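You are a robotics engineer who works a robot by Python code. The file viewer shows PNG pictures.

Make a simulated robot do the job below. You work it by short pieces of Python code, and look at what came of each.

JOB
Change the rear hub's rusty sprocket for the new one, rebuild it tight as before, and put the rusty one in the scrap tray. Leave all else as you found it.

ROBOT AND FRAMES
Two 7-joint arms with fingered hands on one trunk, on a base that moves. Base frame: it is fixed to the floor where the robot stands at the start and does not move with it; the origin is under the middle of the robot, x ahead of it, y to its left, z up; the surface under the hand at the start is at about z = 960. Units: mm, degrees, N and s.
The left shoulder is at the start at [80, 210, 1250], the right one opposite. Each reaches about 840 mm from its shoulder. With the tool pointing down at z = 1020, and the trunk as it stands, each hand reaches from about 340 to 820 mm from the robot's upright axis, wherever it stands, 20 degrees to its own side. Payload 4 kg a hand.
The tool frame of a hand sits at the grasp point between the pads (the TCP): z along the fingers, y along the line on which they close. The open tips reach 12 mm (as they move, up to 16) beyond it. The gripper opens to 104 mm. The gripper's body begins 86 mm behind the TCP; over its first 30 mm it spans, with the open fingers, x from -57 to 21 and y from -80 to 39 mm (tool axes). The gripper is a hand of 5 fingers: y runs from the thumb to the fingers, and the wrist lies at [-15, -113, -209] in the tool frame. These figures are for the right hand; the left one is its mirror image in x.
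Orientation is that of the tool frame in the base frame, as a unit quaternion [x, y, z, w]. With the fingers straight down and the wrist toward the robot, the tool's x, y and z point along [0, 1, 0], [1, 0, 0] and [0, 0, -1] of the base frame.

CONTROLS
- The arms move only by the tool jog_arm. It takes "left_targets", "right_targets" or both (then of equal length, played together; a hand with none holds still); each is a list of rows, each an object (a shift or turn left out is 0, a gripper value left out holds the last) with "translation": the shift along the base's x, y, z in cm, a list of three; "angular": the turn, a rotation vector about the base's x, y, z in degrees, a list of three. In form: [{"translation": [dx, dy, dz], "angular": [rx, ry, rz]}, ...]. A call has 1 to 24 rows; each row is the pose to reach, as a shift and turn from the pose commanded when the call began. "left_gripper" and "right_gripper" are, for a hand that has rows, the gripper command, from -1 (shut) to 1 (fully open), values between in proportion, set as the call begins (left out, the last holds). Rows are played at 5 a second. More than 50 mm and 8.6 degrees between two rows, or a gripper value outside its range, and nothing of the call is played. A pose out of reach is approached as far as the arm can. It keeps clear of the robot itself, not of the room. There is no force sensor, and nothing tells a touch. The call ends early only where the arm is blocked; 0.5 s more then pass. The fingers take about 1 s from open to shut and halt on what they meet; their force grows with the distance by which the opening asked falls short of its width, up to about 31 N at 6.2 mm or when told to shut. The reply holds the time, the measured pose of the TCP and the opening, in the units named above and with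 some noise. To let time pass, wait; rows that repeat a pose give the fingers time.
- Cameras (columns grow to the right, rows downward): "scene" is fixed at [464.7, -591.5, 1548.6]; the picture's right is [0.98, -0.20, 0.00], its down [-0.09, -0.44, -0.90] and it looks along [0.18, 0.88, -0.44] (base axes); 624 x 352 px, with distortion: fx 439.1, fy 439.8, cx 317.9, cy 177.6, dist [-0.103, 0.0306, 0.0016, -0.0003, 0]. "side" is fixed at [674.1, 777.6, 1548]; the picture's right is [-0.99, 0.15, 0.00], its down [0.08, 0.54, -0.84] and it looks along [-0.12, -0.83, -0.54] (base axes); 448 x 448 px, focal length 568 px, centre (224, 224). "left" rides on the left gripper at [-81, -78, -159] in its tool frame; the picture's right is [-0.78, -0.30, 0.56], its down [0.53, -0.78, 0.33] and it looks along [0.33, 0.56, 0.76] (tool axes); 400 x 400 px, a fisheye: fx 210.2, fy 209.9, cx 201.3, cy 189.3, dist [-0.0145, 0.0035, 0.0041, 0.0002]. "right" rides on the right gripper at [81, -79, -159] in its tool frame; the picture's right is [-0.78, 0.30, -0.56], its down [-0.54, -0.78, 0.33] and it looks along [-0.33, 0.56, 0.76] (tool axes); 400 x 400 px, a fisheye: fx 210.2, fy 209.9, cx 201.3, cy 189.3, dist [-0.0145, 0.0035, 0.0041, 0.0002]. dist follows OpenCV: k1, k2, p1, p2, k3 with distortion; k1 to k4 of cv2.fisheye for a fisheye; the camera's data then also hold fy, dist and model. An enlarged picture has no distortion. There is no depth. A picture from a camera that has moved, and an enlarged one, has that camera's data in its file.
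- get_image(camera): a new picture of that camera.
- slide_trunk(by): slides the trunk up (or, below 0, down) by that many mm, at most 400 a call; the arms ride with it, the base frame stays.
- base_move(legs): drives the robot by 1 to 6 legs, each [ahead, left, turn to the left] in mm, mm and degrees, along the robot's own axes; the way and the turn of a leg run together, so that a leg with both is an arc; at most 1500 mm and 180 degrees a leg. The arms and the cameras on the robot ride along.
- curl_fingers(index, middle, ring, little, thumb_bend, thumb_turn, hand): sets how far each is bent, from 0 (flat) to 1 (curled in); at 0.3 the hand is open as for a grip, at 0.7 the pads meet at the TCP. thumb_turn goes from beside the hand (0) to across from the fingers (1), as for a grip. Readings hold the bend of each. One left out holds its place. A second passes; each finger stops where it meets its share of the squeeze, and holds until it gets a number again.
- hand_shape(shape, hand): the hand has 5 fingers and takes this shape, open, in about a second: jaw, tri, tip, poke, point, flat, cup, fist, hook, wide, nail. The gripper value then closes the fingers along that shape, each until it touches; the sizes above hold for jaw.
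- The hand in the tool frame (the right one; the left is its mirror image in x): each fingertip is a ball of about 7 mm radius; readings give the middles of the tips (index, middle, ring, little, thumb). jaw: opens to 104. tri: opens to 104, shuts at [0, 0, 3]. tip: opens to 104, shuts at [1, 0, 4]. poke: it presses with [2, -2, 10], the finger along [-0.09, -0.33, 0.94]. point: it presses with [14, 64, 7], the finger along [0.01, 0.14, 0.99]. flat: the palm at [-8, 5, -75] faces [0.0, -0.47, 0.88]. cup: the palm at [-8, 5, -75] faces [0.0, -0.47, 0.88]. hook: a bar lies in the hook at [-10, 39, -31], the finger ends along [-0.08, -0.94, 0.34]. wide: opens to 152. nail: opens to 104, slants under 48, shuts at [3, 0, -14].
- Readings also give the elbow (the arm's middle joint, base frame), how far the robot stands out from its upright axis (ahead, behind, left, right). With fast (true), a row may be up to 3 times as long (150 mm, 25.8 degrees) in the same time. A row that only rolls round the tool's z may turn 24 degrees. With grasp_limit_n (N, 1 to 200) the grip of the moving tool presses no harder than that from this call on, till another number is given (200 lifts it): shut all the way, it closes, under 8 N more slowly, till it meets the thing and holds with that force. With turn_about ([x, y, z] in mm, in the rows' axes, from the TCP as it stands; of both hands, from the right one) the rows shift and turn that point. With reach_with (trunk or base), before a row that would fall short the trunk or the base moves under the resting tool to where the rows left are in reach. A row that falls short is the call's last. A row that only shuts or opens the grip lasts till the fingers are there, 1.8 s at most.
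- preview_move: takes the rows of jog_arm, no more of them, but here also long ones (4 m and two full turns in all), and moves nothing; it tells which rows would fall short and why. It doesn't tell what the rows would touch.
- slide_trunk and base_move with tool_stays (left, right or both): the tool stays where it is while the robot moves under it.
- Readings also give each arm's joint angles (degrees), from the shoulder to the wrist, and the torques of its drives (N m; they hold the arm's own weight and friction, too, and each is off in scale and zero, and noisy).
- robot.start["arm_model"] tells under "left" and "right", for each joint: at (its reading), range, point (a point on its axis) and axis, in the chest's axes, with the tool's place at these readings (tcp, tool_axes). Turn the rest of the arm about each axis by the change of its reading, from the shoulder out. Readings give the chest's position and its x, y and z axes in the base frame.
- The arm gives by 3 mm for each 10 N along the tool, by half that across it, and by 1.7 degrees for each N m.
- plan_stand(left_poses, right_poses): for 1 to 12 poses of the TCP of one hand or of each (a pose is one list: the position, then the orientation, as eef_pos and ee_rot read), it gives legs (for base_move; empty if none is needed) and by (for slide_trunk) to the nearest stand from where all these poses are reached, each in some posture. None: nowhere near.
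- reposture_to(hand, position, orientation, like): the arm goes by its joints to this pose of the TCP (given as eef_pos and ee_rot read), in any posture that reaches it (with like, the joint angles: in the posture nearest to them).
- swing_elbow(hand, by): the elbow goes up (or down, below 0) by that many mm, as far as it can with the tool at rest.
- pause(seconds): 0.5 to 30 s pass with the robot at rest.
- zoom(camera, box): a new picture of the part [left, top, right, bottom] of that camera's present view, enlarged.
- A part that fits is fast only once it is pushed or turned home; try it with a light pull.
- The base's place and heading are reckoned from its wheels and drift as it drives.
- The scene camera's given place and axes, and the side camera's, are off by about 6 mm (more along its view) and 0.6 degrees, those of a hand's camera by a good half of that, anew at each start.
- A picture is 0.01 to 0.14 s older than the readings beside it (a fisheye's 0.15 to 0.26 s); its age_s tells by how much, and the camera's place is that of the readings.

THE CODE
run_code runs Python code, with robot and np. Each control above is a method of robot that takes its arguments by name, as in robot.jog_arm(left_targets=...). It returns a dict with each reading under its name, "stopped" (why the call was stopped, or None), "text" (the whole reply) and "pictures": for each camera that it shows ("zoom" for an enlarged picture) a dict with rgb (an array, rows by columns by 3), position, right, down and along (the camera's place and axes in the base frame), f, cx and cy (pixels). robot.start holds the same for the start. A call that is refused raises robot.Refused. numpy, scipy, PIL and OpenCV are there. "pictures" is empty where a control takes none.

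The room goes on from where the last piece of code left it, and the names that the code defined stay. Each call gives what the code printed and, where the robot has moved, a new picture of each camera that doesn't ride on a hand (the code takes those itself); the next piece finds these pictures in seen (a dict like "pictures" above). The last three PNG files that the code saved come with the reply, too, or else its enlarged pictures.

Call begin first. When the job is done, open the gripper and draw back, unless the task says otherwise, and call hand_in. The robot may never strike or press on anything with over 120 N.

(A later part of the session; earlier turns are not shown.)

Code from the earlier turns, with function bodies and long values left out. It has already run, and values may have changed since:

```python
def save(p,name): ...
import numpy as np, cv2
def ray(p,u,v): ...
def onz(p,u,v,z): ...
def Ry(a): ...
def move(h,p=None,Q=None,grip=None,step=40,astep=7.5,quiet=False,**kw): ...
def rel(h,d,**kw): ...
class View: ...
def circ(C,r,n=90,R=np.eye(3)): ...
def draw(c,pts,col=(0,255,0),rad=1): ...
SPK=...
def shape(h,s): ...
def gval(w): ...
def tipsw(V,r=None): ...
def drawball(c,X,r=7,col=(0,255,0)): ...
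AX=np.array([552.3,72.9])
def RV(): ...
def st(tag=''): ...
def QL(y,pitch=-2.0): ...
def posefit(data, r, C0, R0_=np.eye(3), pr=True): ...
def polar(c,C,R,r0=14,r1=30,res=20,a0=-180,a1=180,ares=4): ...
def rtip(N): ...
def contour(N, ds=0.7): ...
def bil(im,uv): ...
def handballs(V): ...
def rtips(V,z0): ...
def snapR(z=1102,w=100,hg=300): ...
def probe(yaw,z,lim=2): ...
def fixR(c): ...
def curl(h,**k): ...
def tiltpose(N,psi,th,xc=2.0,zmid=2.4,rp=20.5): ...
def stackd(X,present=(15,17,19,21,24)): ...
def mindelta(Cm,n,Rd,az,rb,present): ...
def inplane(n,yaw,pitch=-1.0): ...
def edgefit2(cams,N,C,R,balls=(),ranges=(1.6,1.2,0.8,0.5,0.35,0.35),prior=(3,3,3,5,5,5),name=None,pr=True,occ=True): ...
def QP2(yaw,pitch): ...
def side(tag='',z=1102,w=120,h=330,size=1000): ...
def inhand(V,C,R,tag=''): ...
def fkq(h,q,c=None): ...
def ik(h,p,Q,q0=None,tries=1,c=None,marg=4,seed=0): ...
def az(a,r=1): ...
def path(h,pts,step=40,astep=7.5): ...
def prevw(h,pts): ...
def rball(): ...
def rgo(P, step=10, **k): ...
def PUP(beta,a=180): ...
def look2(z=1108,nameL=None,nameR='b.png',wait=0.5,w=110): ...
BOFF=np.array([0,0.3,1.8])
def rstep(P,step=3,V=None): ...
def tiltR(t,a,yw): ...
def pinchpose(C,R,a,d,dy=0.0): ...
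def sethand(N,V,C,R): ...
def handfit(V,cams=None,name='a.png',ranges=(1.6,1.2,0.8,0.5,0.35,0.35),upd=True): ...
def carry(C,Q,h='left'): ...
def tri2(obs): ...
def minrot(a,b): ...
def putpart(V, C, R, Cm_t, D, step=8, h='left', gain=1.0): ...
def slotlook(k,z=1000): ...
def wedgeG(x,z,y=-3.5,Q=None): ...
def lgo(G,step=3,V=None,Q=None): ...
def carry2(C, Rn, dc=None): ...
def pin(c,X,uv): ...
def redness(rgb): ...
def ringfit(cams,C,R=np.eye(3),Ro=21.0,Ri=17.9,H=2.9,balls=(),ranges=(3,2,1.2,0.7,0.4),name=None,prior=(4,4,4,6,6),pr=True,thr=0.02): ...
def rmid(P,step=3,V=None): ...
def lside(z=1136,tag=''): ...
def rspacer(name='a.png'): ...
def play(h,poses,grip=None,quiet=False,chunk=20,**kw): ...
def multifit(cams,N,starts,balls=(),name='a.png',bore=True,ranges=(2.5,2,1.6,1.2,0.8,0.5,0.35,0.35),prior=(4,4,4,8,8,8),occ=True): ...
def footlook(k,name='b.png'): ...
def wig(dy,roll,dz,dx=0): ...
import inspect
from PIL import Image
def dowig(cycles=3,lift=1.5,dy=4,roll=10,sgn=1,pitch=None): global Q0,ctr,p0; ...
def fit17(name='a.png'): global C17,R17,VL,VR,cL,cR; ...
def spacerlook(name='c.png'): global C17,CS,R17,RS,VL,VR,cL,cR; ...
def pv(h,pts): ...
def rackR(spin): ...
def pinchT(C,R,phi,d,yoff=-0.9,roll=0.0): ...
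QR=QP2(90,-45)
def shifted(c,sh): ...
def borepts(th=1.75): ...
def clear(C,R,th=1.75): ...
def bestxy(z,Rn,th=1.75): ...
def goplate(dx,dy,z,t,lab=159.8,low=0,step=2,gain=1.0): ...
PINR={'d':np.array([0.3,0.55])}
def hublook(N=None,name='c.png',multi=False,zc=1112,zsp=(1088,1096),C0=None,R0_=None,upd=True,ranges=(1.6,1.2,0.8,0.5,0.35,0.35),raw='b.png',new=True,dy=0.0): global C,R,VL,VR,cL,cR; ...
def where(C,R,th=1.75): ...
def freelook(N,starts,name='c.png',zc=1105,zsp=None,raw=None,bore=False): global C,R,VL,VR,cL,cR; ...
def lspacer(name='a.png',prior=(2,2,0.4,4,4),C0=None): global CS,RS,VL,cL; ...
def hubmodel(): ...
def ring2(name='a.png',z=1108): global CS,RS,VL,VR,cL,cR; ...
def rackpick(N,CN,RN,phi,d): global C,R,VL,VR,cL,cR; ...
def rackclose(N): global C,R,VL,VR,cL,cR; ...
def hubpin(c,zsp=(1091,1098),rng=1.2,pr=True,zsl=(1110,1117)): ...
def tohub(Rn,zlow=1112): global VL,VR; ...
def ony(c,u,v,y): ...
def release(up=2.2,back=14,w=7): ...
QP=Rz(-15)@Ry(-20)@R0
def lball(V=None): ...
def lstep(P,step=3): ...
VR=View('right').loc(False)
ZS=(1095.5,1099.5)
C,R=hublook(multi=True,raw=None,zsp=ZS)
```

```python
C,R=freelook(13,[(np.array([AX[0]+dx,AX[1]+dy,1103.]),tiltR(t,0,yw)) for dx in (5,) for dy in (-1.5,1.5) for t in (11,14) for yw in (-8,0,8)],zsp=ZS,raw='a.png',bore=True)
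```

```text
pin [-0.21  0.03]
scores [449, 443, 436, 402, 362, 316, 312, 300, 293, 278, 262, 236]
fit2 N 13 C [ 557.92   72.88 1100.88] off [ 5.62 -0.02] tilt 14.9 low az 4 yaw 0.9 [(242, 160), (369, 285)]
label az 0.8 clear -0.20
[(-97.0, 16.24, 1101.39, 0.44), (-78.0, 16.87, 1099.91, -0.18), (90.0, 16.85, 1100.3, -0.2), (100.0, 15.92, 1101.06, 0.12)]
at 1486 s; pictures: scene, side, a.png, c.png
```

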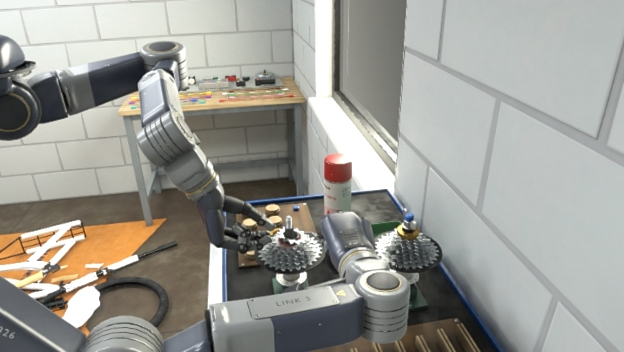

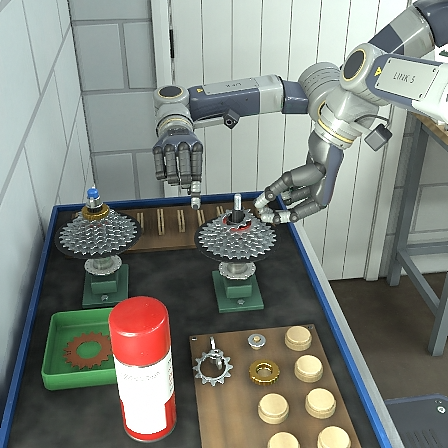

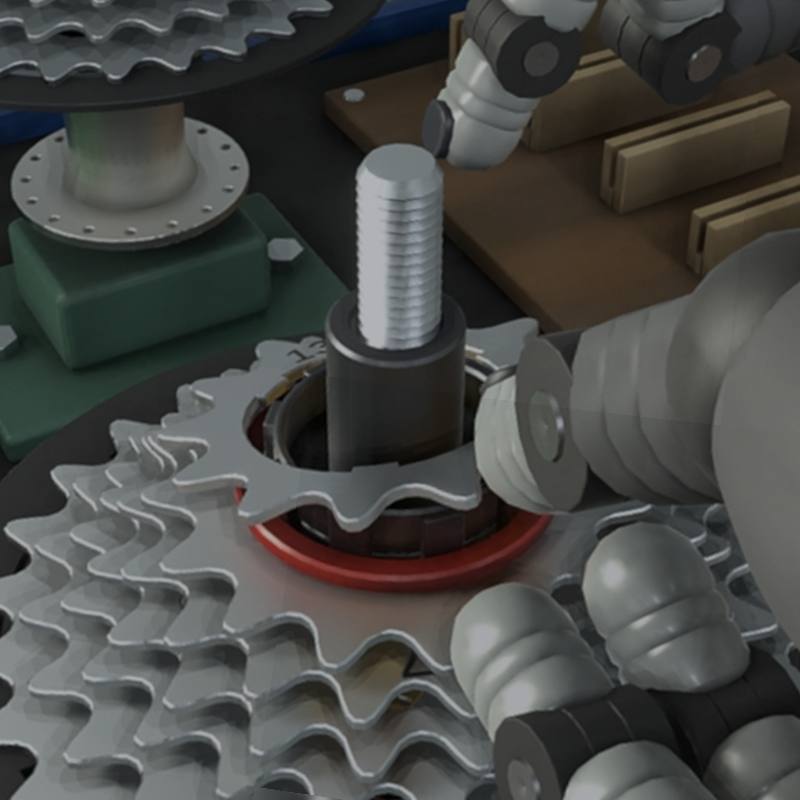

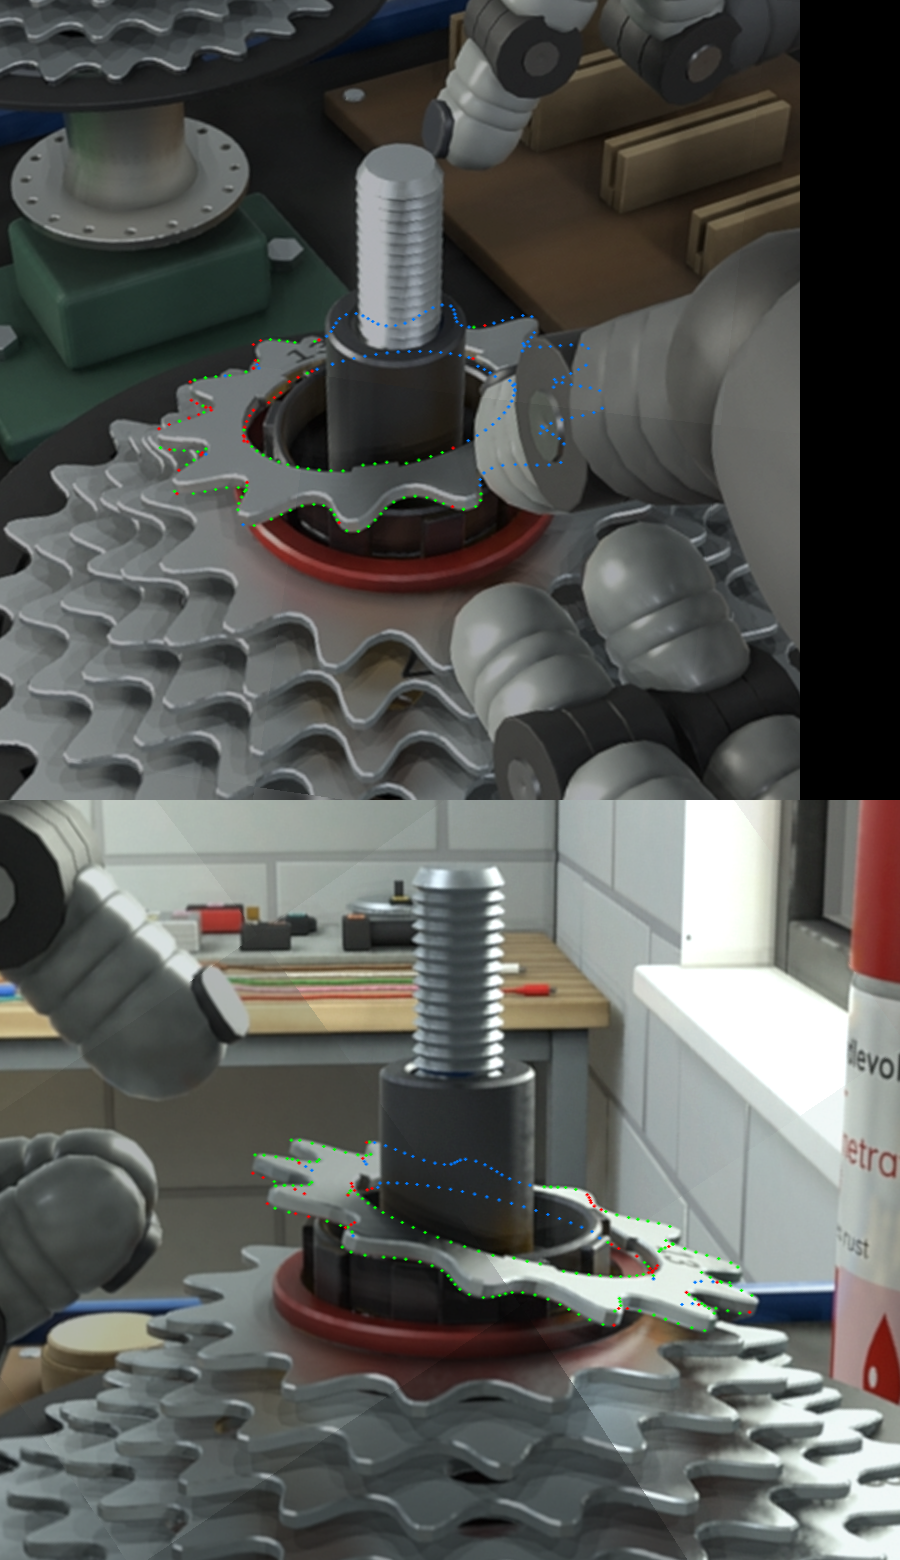

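```python
def topoke(P):
    rel('left',[-15,0,15],step=8,quiet=True)
    play('left',path('left',[([485,80,1190],PUP(30,180)),([495,90,1210],QP2(-140,35)),([495,100,1210],QP2(-100,10))],step=35),quiet=True)
    shape('left','poke')
    pts=[([515,90,1190],QP2(-50,-10)),([P[0]-6,P[1]+3,1160],QP),([P[0]-6,P[1]+3,1135],QP)]
    t=pv('left',pts+[([*P[:2],1105],QP)]); assert 'every row' in t,t
    play('left',path('left',pts,step=25),quiet=True)
    lstep([P[0]-1.5,P[1],P[2]+6]); lstep(P)
BALLP=np.array([-1.9,-0.3,3.0])
topoke([AX[0]-18.3,AX[1],1117])
VL=View('left').loc(False); VR=View('right',wait=0).loc(False); B=lball(VL); print(B-[*AX,0])
cL=VL.up([*AX,1105],90,700); cR=VR.up([*AX,1105],90,900,hgt=660); drawball(cR,B); drawball(cL,B); save(cL,'a.png'); save(cR,'b.png')
```

```text
ball [ 528.62   72.47 1132.7 ] e [ 3.88  0.43 -9.7 ]
 ball [ 533.94   72.03 1123.12] e [ 0.06  0.87 -6.12]
[ -18.33    0.31 1117.62]
at 1500 s; pictures: scene, side, a.png, b.png
```

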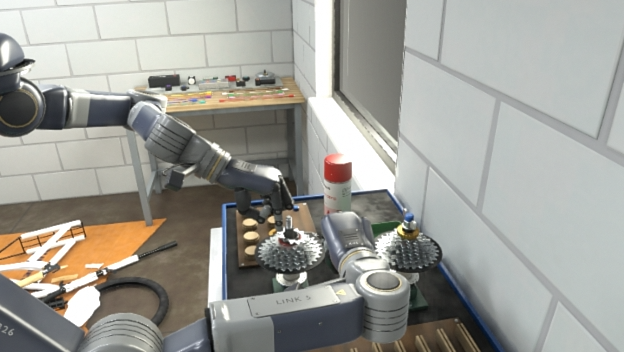

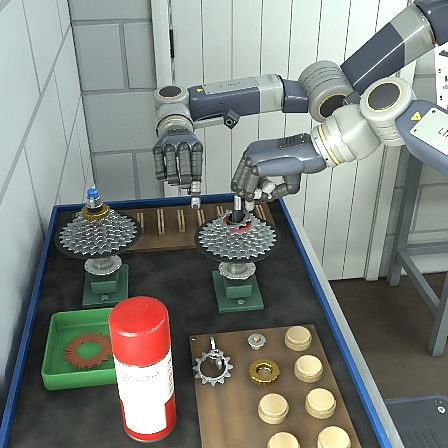

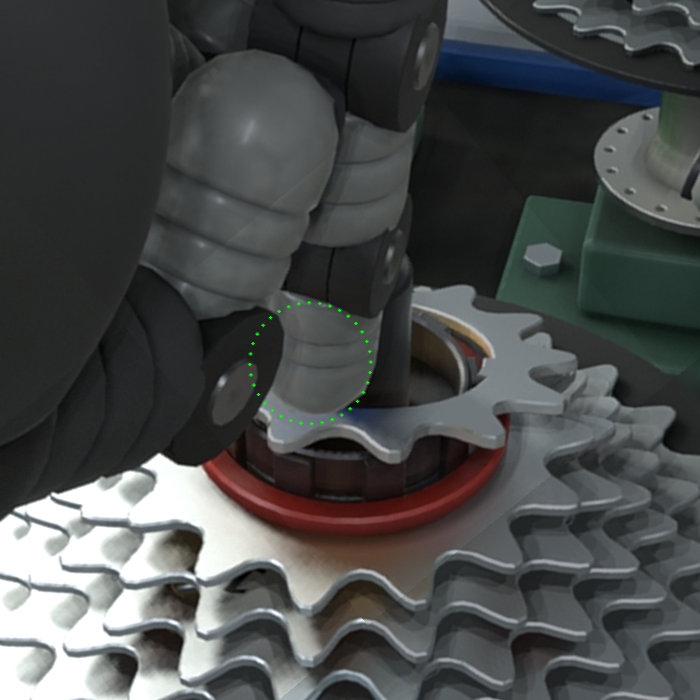

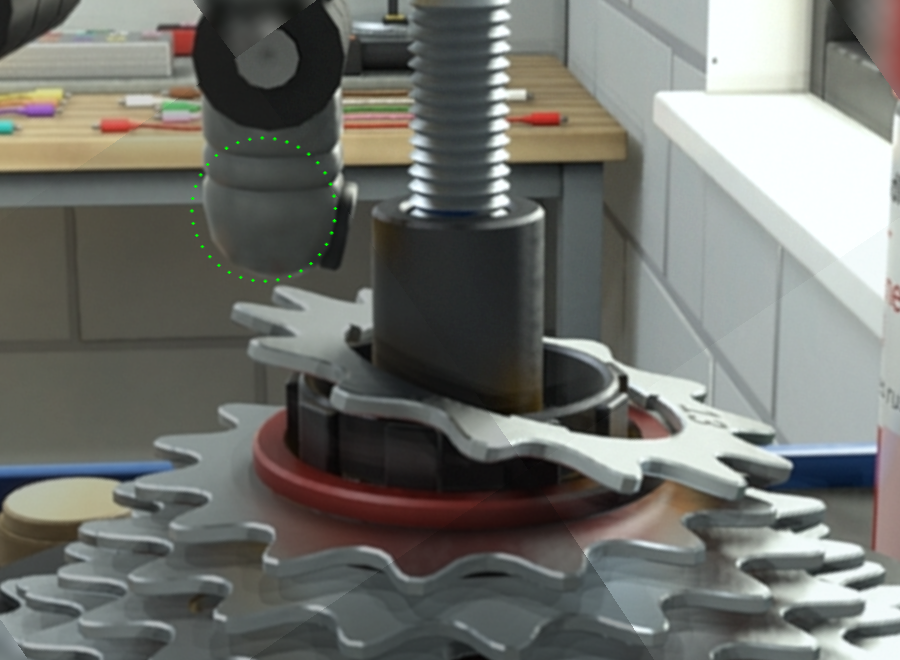

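```python
def snap(z=1102):
    VR=View('right').loc(False); return VR.up([*AX,z],80,500,hgt=300)['rgb']
def sheet(ims,name='b.png'):
    ims=list(ims)+[np.zeros_like(ims[0])]*(len(ims)%2)
    Image.fromarray(np.vstack([np.hstack(ims[i:i+2]) for i in range(0,len(ims),2)])).save(name)
ims=[]
rel('left',[0,-0.2,-4.2],step=1.5,quiet=True); ims.append(snap()); print(lball()-[*AX,0])
rel('left',[0,0,-1.4],quiet=True); ims.append(snap()); print(lball()-[*AX,0])
for k in range(2):
    rel('left',[-1.3,0,-0.35],quiet=True); ims.append(snap()); print(lball()-[*AX,0])
sheet(ims)
```

```text
[ -18.13   -0.01 1113.49]
[ -18.      0.55 1111.95]
[ -19.32    0.17 1111.43]
[ -20.61    0.5  1111.47]
at 1507 s; pictures: scene, side, b.png
```

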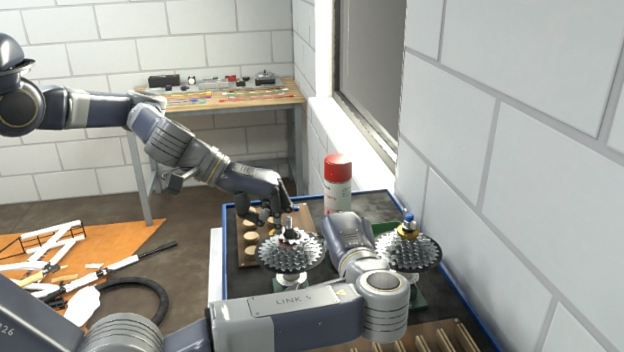

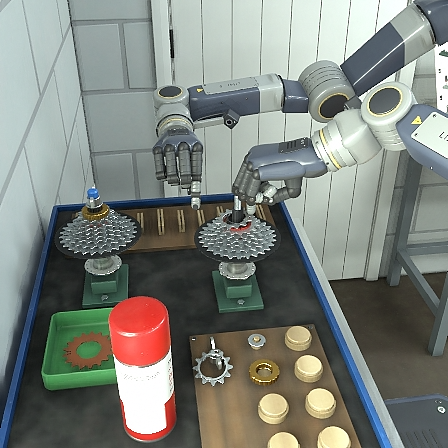

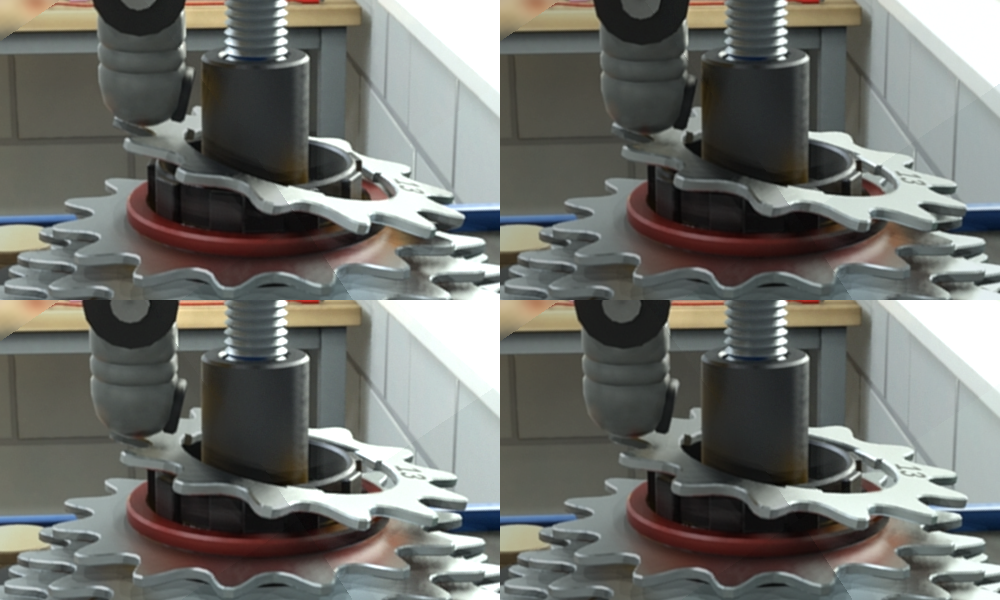

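```python
rel('left',[1.0,-0.3,-0.2],quiet=True)
pts=[([612,70,1101],QR)]
play('right',path('right',pts,step=15),quiet=True)
rstep([AX[0]+46,AX[1],1099],step=4)
rstep([AX[0]+42,AX[1],1098.8],step=2)
VR=View('right').loc(False); cR=VR.up([*AX,1112],100,900,hgt=660); print(len(VR.obs), tipsw(VR)[0]+BOFF-[*AX,0])
hubpin(cR,ZS)
d=dict(cR); d['rgb']=cR['rgb'].copy(); draw(d,hubmodel(),(0,255,0)); drawball(d,tipsw(VR)[0]+BOFF); save(d,'a.png')
```

```text
ball [ 607.81   74.96 1103.71] e [-9.51 -2.06 -4.71]
 ball [ 598.48   72.44 1098.13] e [-4.18  0.46  0.67]
0 [  41.99   -0.46 1099.11]
 pin [0.08 0.75]
at 1512 s; pictures: scene, side, a.png
```

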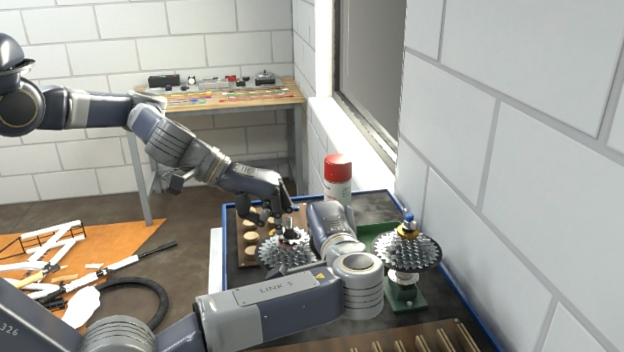

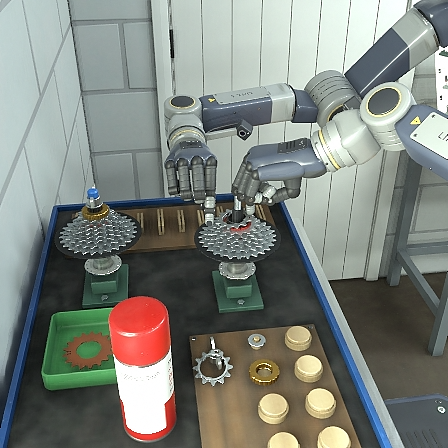

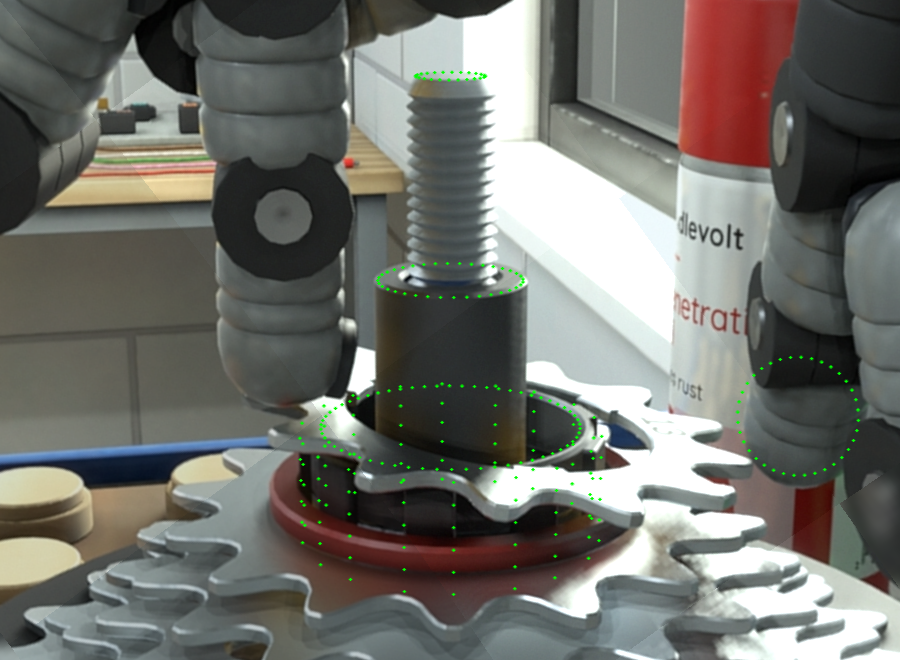

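```python
PINR['d']=np.array([0.08,0.65])
def refit(N,dxs=(0,),ts=(0,),name=None,raw=None):
    global C,R
    S=[]
    for dx in dxs:
        for dt in ts:
            for dz in (-0.7,0.7): S.append((C+[dx,0,dz],Ry(dt)@R))
    return freelook(N,S,zsp=ZS,name=name,raw=raw,bore=True)
C,R=refit(13,(0,-1),(-3,-5.5),name='c.png')
ims=[]
for k in range(4):
    rel('right',[-1.5,0,0],quiet=True); ims.append(snap()); print(tipsw(View('right').loc(False))[0]+BOFF-[*AX,0])
sheet(ims)
```

```text
pin [-0.46 -0.89]
scores [390, 388, 243, 241, 239, 239, 234, 221]
fit2 N 13 C [ 557.26   71.92 1102.72] off [ 4.96 -0.98] tilt 8.3 low az -2 yaw 0.4 [(205, 139), (284, 250)]
label az 0.4 clear 0.61
[]
[  39.67    0.18 1099.78]
[  38.04    0.5  1099.89]
[  36.94    1.02 1099.42]
[  35.6     0.73 1099.68]
at 1519 s; pictures: scene, side, c.png, b.png
```

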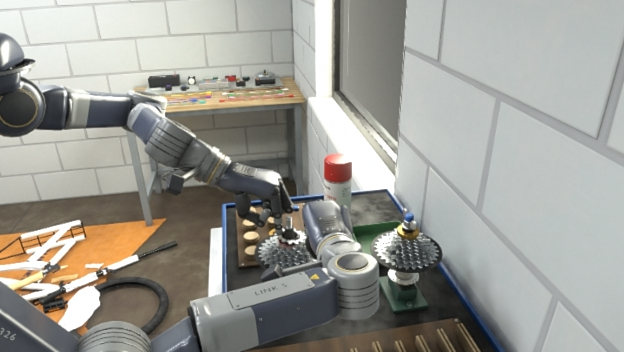

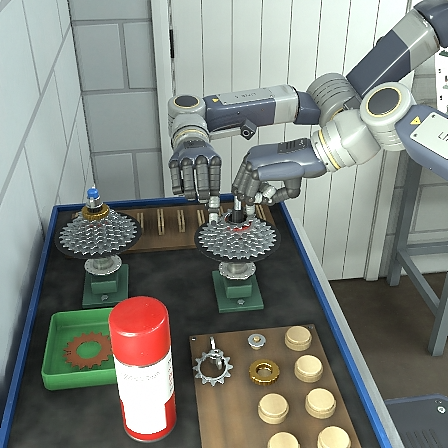

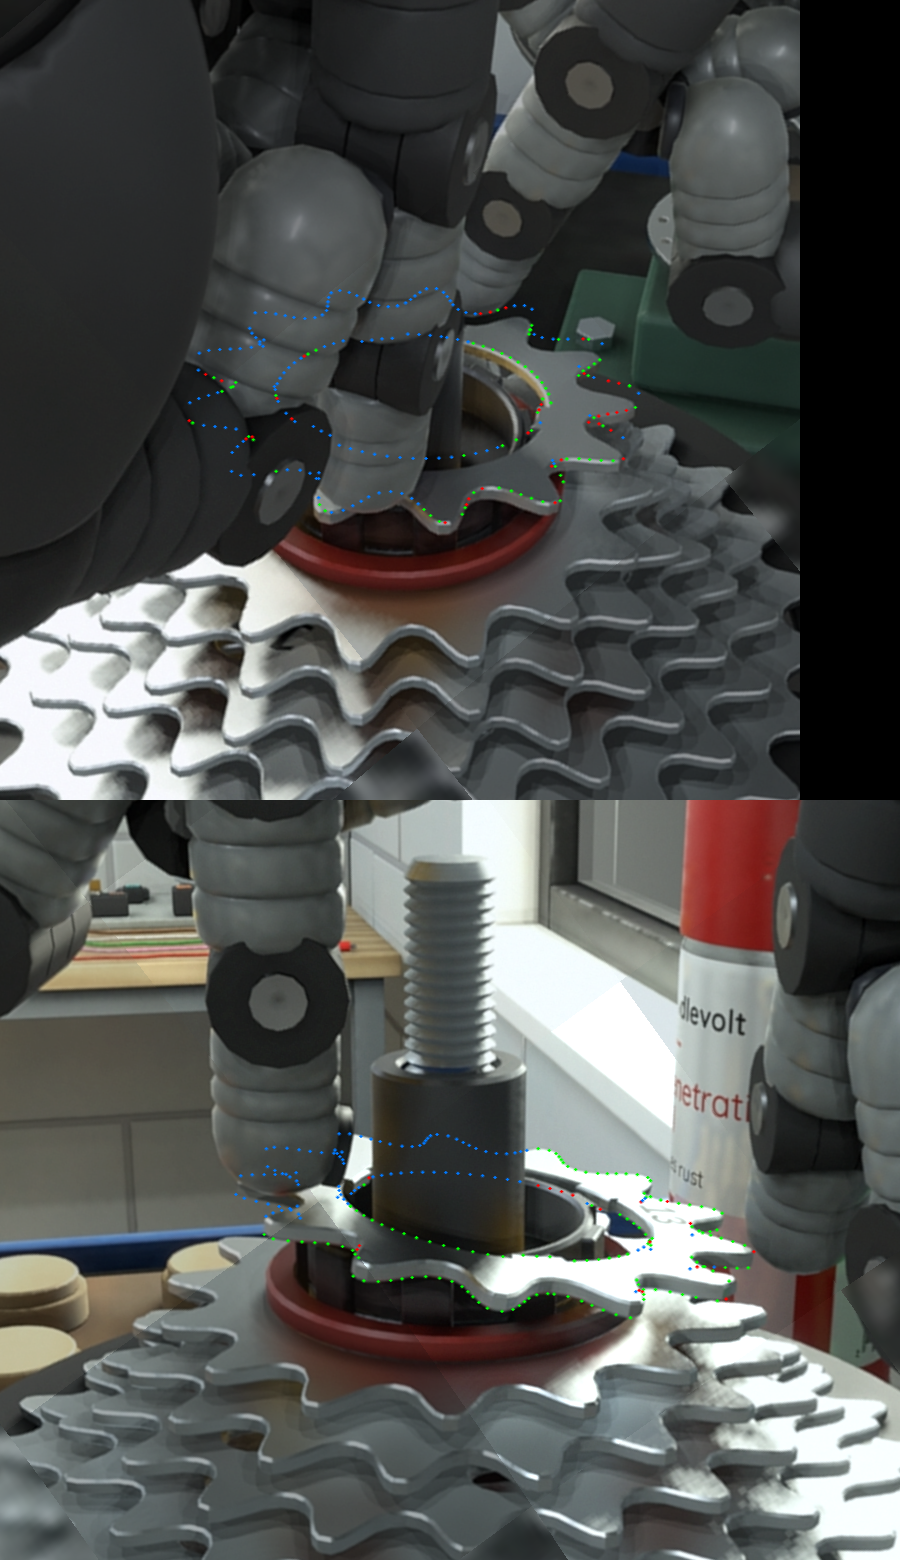

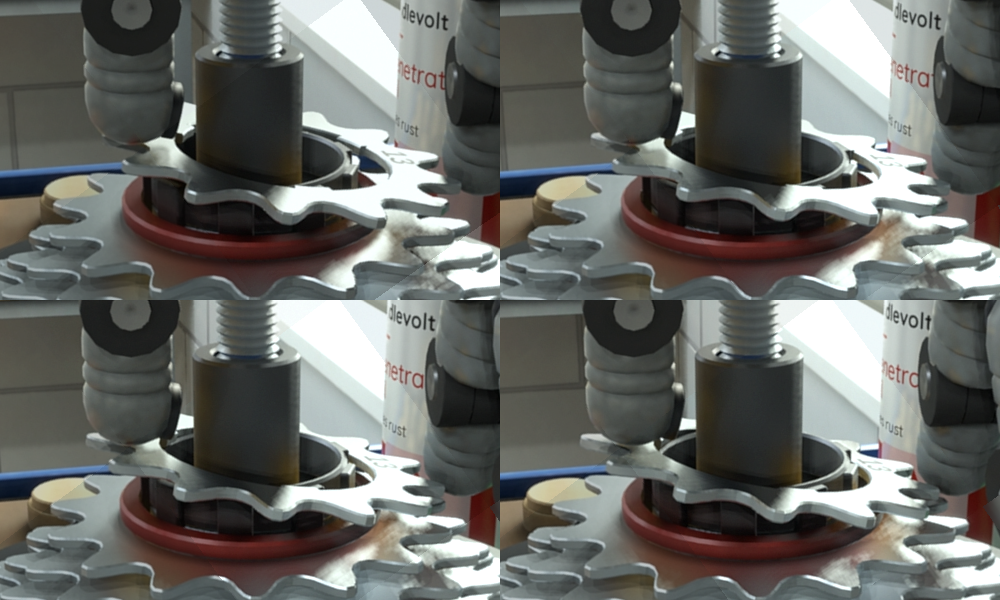

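```python
rel('left',[0,0,6],step=2,quiet=True); rel('left',[-12,22,14],step=8,quiet=True)
C=np.array([AX[0]+2,AX[1],1101.]); R=tiltR(11,0,0.5)
C,R=freelook(13,[(np.array([AX[0]+dx,AX[1]+dy,z]),tiltR(t,0,0.5)) for dx in (1.8,) for dy in (-1,1) for t in (9,12) for z in (1100,1101.5)],zsp=ZS,bore=True)
```

```text
pin [-0.15 -0.15]
scores [560, 560, 560, 560, 560, 560, 560, 559]
fit2 N 13 C [ 554.45   72.32 1100.5 ] off [ 2.15 -0.58] tilt 11.4 low az 11 yaw 3.1 [(328, 268), (352, 292)]
label az 3.0 clear -0.26
[(-110.0, 17.5, 1100.93, 0.45), (-80.0, 17.37, 1100.07, 0.39), (-79.0, 17.41, 1100.01, 0.36), (79.0, 17.36, 1098.75, 0.37), (97.0, 16.79, 1098.93, -0.26), (119.0, 16.14, 1101.03, 0.34), (121.0, 16.15, 1100.29, -0.21), (141.0, 14.57, 1101.03, 0.03)]
at 1521 s; pictures: scene, side, c.png
```

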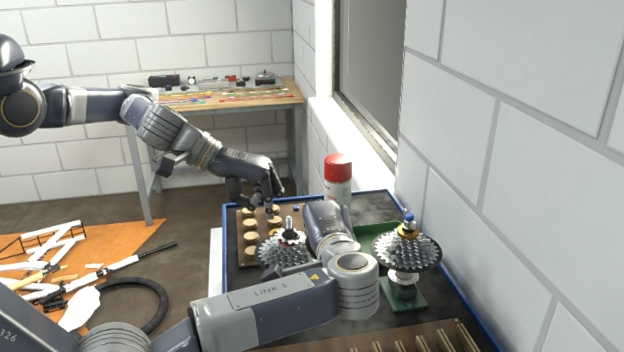

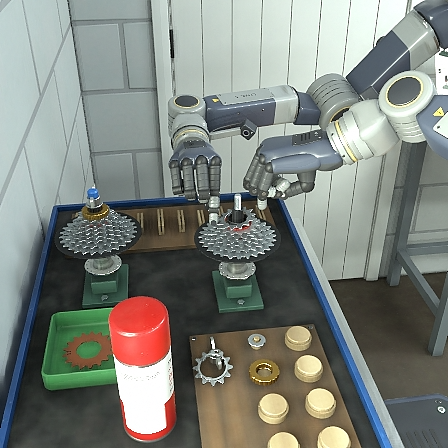

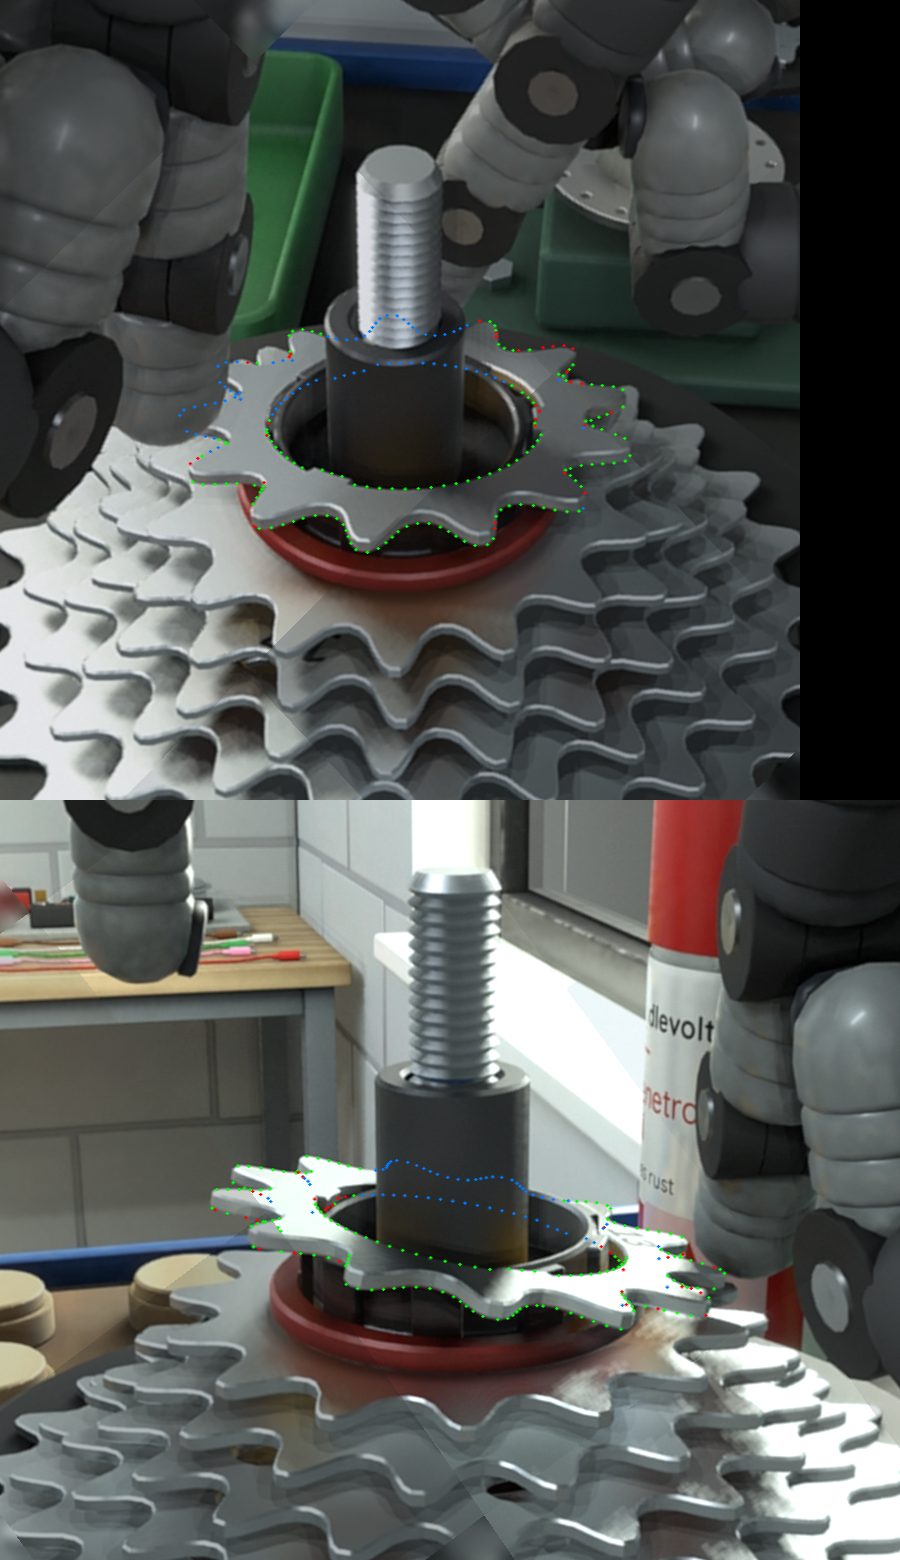

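```python
ims=[]
for k in range(2):
    rel('right',[-0.9,-0.9,0],quiet=True); ims.append(snap()); print(tipsw(View('right').loc(False))[0]+BOFF-[*AX,0])
sheet(ims)
C,R=freelook(13,[(np.array([AX[0]+dx,AX[1]-0.3,z]),tiltR(t,10,1.5)) for dx,z,t in ((1,1100,10),(0.3,1099.5,8),(0,1096.5,0),(1.5,1100.5,11))],zsp=ZS,bore=True)
```

```text
[  34.59   -1.48 1098.15]
[  35.09   -2.66 1099.31]
 pin [-0.15 -0.15]
scores [364, 262, 260, 259]
fit2 N 13 C [ 552.62   73.05 1096.43] off [0.32 0.15] tilt 2.4 low az -149 yaw -0.0 [(303, 197), (278, 163)]
label az -0.1 clear 0.17
[(-160.0, 17.38, 1095.7, 0.35), (-154.0, 17.3, 1093.94, 0.25), (-120.0, 17.38, 1094.02, 0.38), (-119.0, 17.38, 1094.03, 0.33), (-79.0, 16.43, 1094.42, 0.17), (139.0, 16.37, 1094.45, 0.28), (159.0, 17.44, 1094.21, 0.39), (179.0, 17.35, 1094.05, 0.3)]
at 1525 s; pictures: scene, side, b.png, c.png
```

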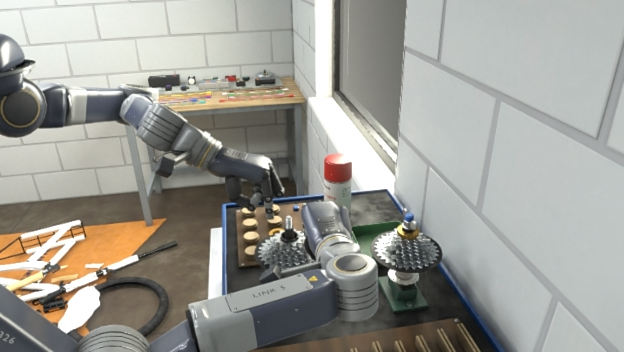

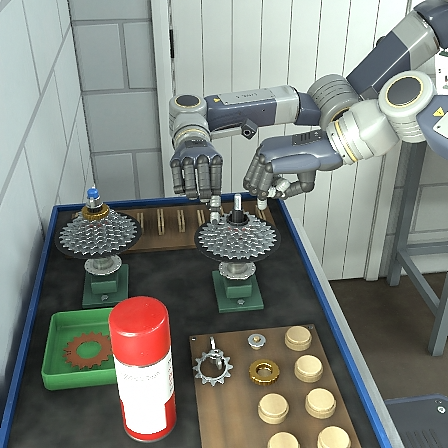

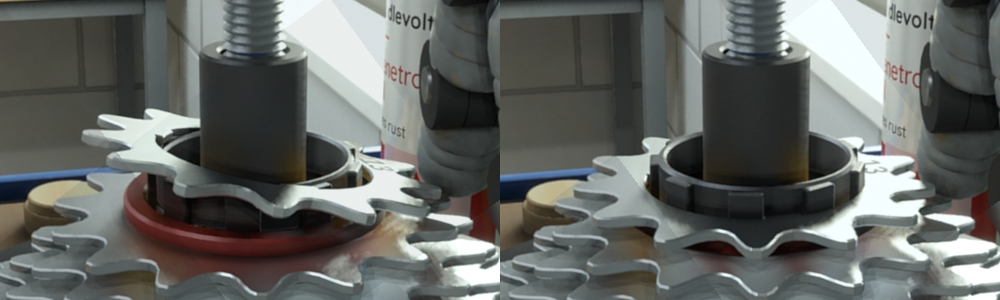

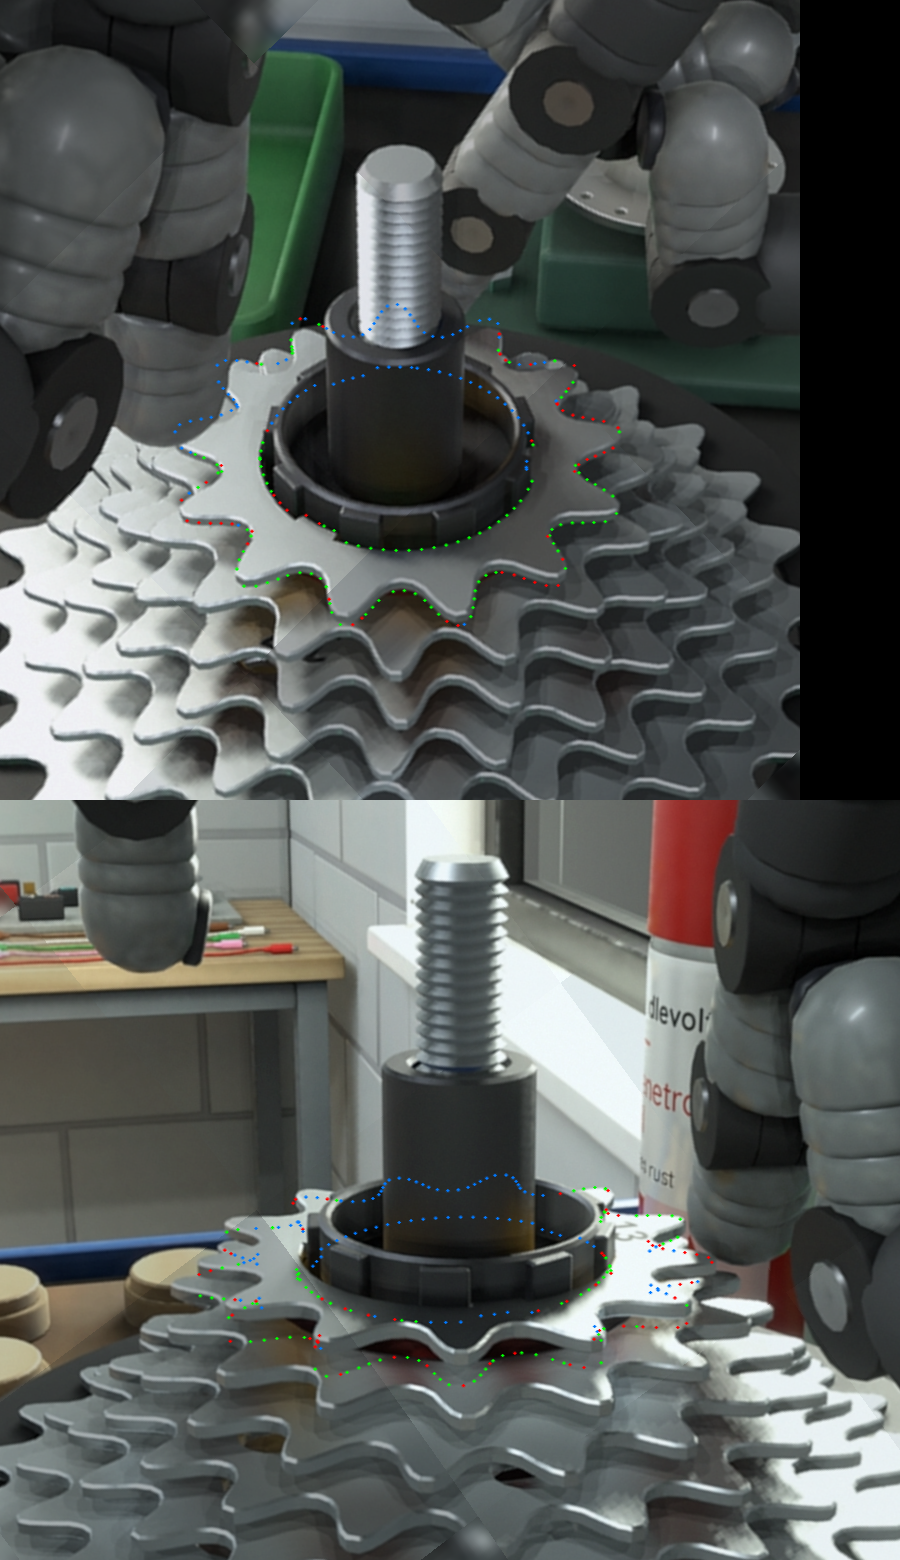

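```python
rel('right',[12,0,4],step=4,quiet=True); move('right',[622,-12,1102],QR,step=20,quiet=True)
VL=View('left').loc(False); VR=View('right',wait=0).loc(False); print(len(VL.obs),len(VR.obs))
cL=VL.up([*AX,1105],100,700); cR=VR.up([*AX,1105],90,800,hgt=560); cL=shifted(cL,hubpin(cL,(1097,1100)))
C,R=edgefit2([cL],13,np.array([*AX,1096.5]),np.eye(3),balls=handballs(VL),bore=False,ranges=(1.2,0.8,0.5,0.35),prior=(0.5,0.5,2,2,2,2)); save(cR,'c.png')
rel('left',[-10,10,45],step=15,quiet=True)
move('left',[540,200,1150],QL(0,0),step=30,quiet=True); shape('left','nail')
X12=np.array([612,245,979.])
cams=[]
for p,Q in (([590,262,1060],QL(-10,0)),([560,262,1060],QL(-75,0))):
    t=pv('left',[(p,Q)]); assert 'every row' in t,t
    move('left',p,Q,grip=gval(44),step=25,quiet=True); VL=View('left').loc(False); print(len(VL.obs)); cams.append(VL.up(X12,85,700))
save(cams[0],'a.png'); save(cams[1],'b.png')
```

```text
3 1
 pin [-0.14 -0.14]
fit2 N 13 C [ 552.63   72.97 1095.72] off [0.33 0.07] tilt 0.2 low az -31 yaw -0.8 [(258, 244)]
3
4
at 1537 s; pictures: scene, side, c.png, a.png, b.png
```

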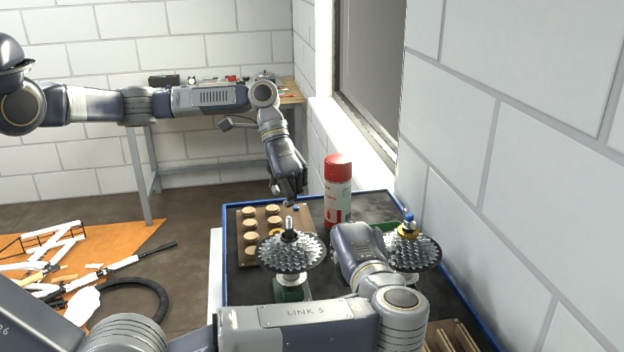

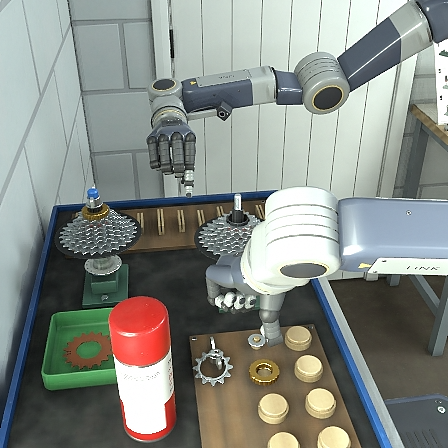

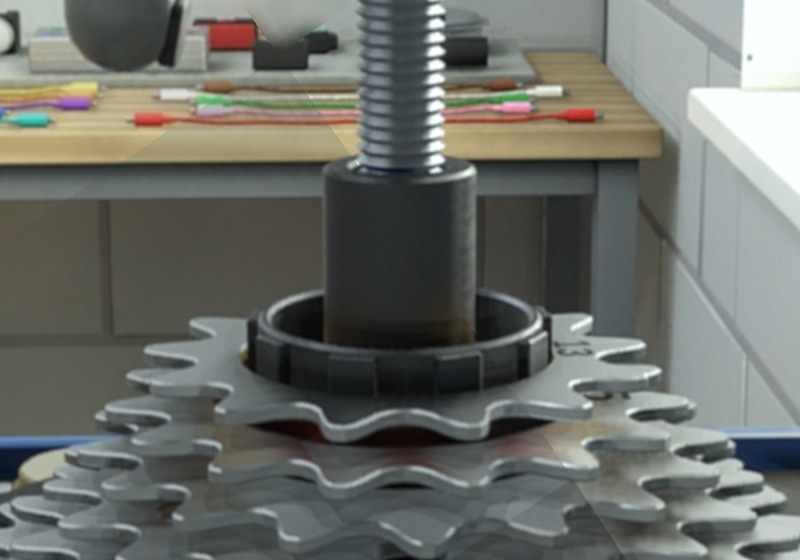

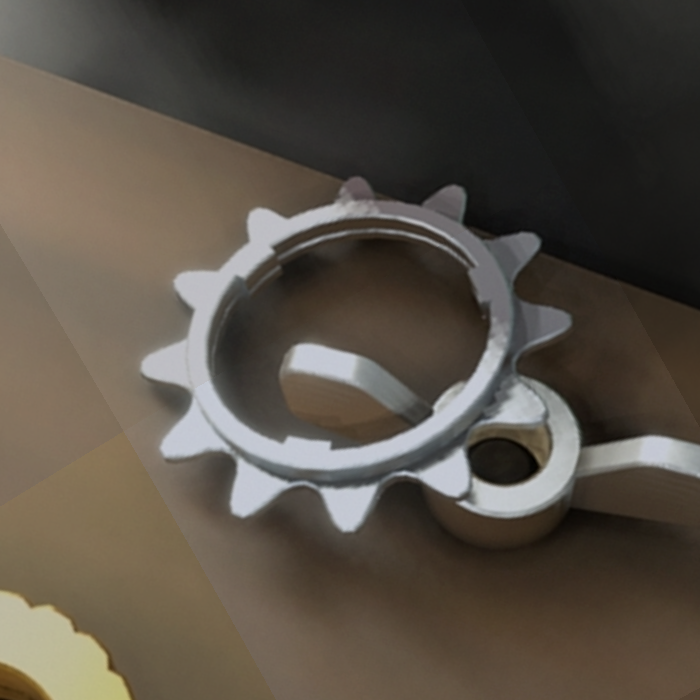

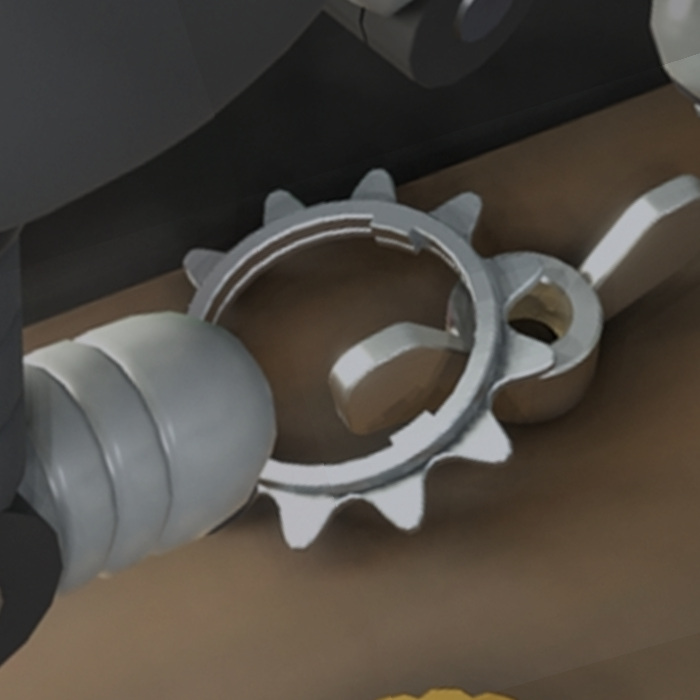

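```python
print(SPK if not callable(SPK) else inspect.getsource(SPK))
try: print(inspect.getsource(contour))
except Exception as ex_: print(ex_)
tipsA=[(570,320),(535,237),(455,187),(357,180),(253,212),(178,275),(143,365),(163,452),(238,510),(347,525),(462,490)]
P0=onz(cams[0],570,320,985)-[612,245,0]; a0=np.degrees(np.arctan2(P0[1],P0[0])); print(a0)
C,R=posefit([(cams[0],[(30*k,u,v) for k,(u,v) in enumerate(tipsA)])],26.8,np.array([612,245,979.]),tiltR(20,90,a0))
C12,R12=multifit(cams,12,[(C+(C-cams[0]['position'])/np.linalg.norm(C-cams[0]['position'])*d,R) for d in (-4,-2,0,2,4)],bore=False,name='c.png')
n=R12[:,2]; print(n)
for uv in [(310,443),(255,270),(483,290)]:
    o,d=ray(cams[0],*uv); P0=C12+2.9*n; X=o+d*((P0-o)@n)/(d@n); L=R12.T@(X-P0); print('tab',np.degrees(np.arctan2(L[1],L[0])).round(1),np.hypot(L[0],L[1]).round(1),'world az',np.degrees(np.arctan2(*(X-P0)[1::-1])).round(0))
for c,nm in zip(cams,('a.png','b.png')):
    d=dict(c); d['rgb']=c['rgb'].copy(); draw(d,circ(C12+2.9*n,20.5,60,R12),(0,255,0)); draw(d,circ(C12+2.9*n,17.75,60,R12),(255,0,0)); save(d,nm)
```

```text
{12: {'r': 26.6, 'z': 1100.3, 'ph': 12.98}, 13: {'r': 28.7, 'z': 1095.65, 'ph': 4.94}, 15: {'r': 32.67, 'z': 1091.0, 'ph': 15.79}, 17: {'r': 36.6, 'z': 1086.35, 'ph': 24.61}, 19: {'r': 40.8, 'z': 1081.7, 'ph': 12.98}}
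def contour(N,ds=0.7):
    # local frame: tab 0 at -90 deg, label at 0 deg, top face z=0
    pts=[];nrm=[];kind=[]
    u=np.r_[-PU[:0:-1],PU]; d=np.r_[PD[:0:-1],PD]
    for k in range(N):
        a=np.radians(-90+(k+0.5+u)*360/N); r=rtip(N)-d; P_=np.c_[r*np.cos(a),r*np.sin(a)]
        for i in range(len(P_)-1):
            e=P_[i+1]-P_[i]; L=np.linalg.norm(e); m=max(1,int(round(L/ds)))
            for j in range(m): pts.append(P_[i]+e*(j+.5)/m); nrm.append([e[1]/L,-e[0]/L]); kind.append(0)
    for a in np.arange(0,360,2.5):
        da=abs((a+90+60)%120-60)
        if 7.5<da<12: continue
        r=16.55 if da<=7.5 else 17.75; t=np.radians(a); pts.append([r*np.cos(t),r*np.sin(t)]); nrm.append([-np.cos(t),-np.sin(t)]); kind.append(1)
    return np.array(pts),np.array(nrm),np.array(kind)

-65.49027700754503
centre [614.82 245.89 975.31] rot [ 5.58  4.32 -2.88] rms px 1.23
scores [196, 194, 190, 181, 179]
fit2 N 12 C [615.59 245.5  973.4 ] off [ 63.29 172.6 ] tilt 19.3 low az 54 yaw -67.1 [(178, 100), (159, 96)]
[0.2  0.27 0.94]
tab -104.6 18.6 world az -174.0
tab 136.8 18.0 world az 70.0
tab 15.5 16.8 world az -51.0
at 1537 s; pictures: c.png, a.png, b.png
```

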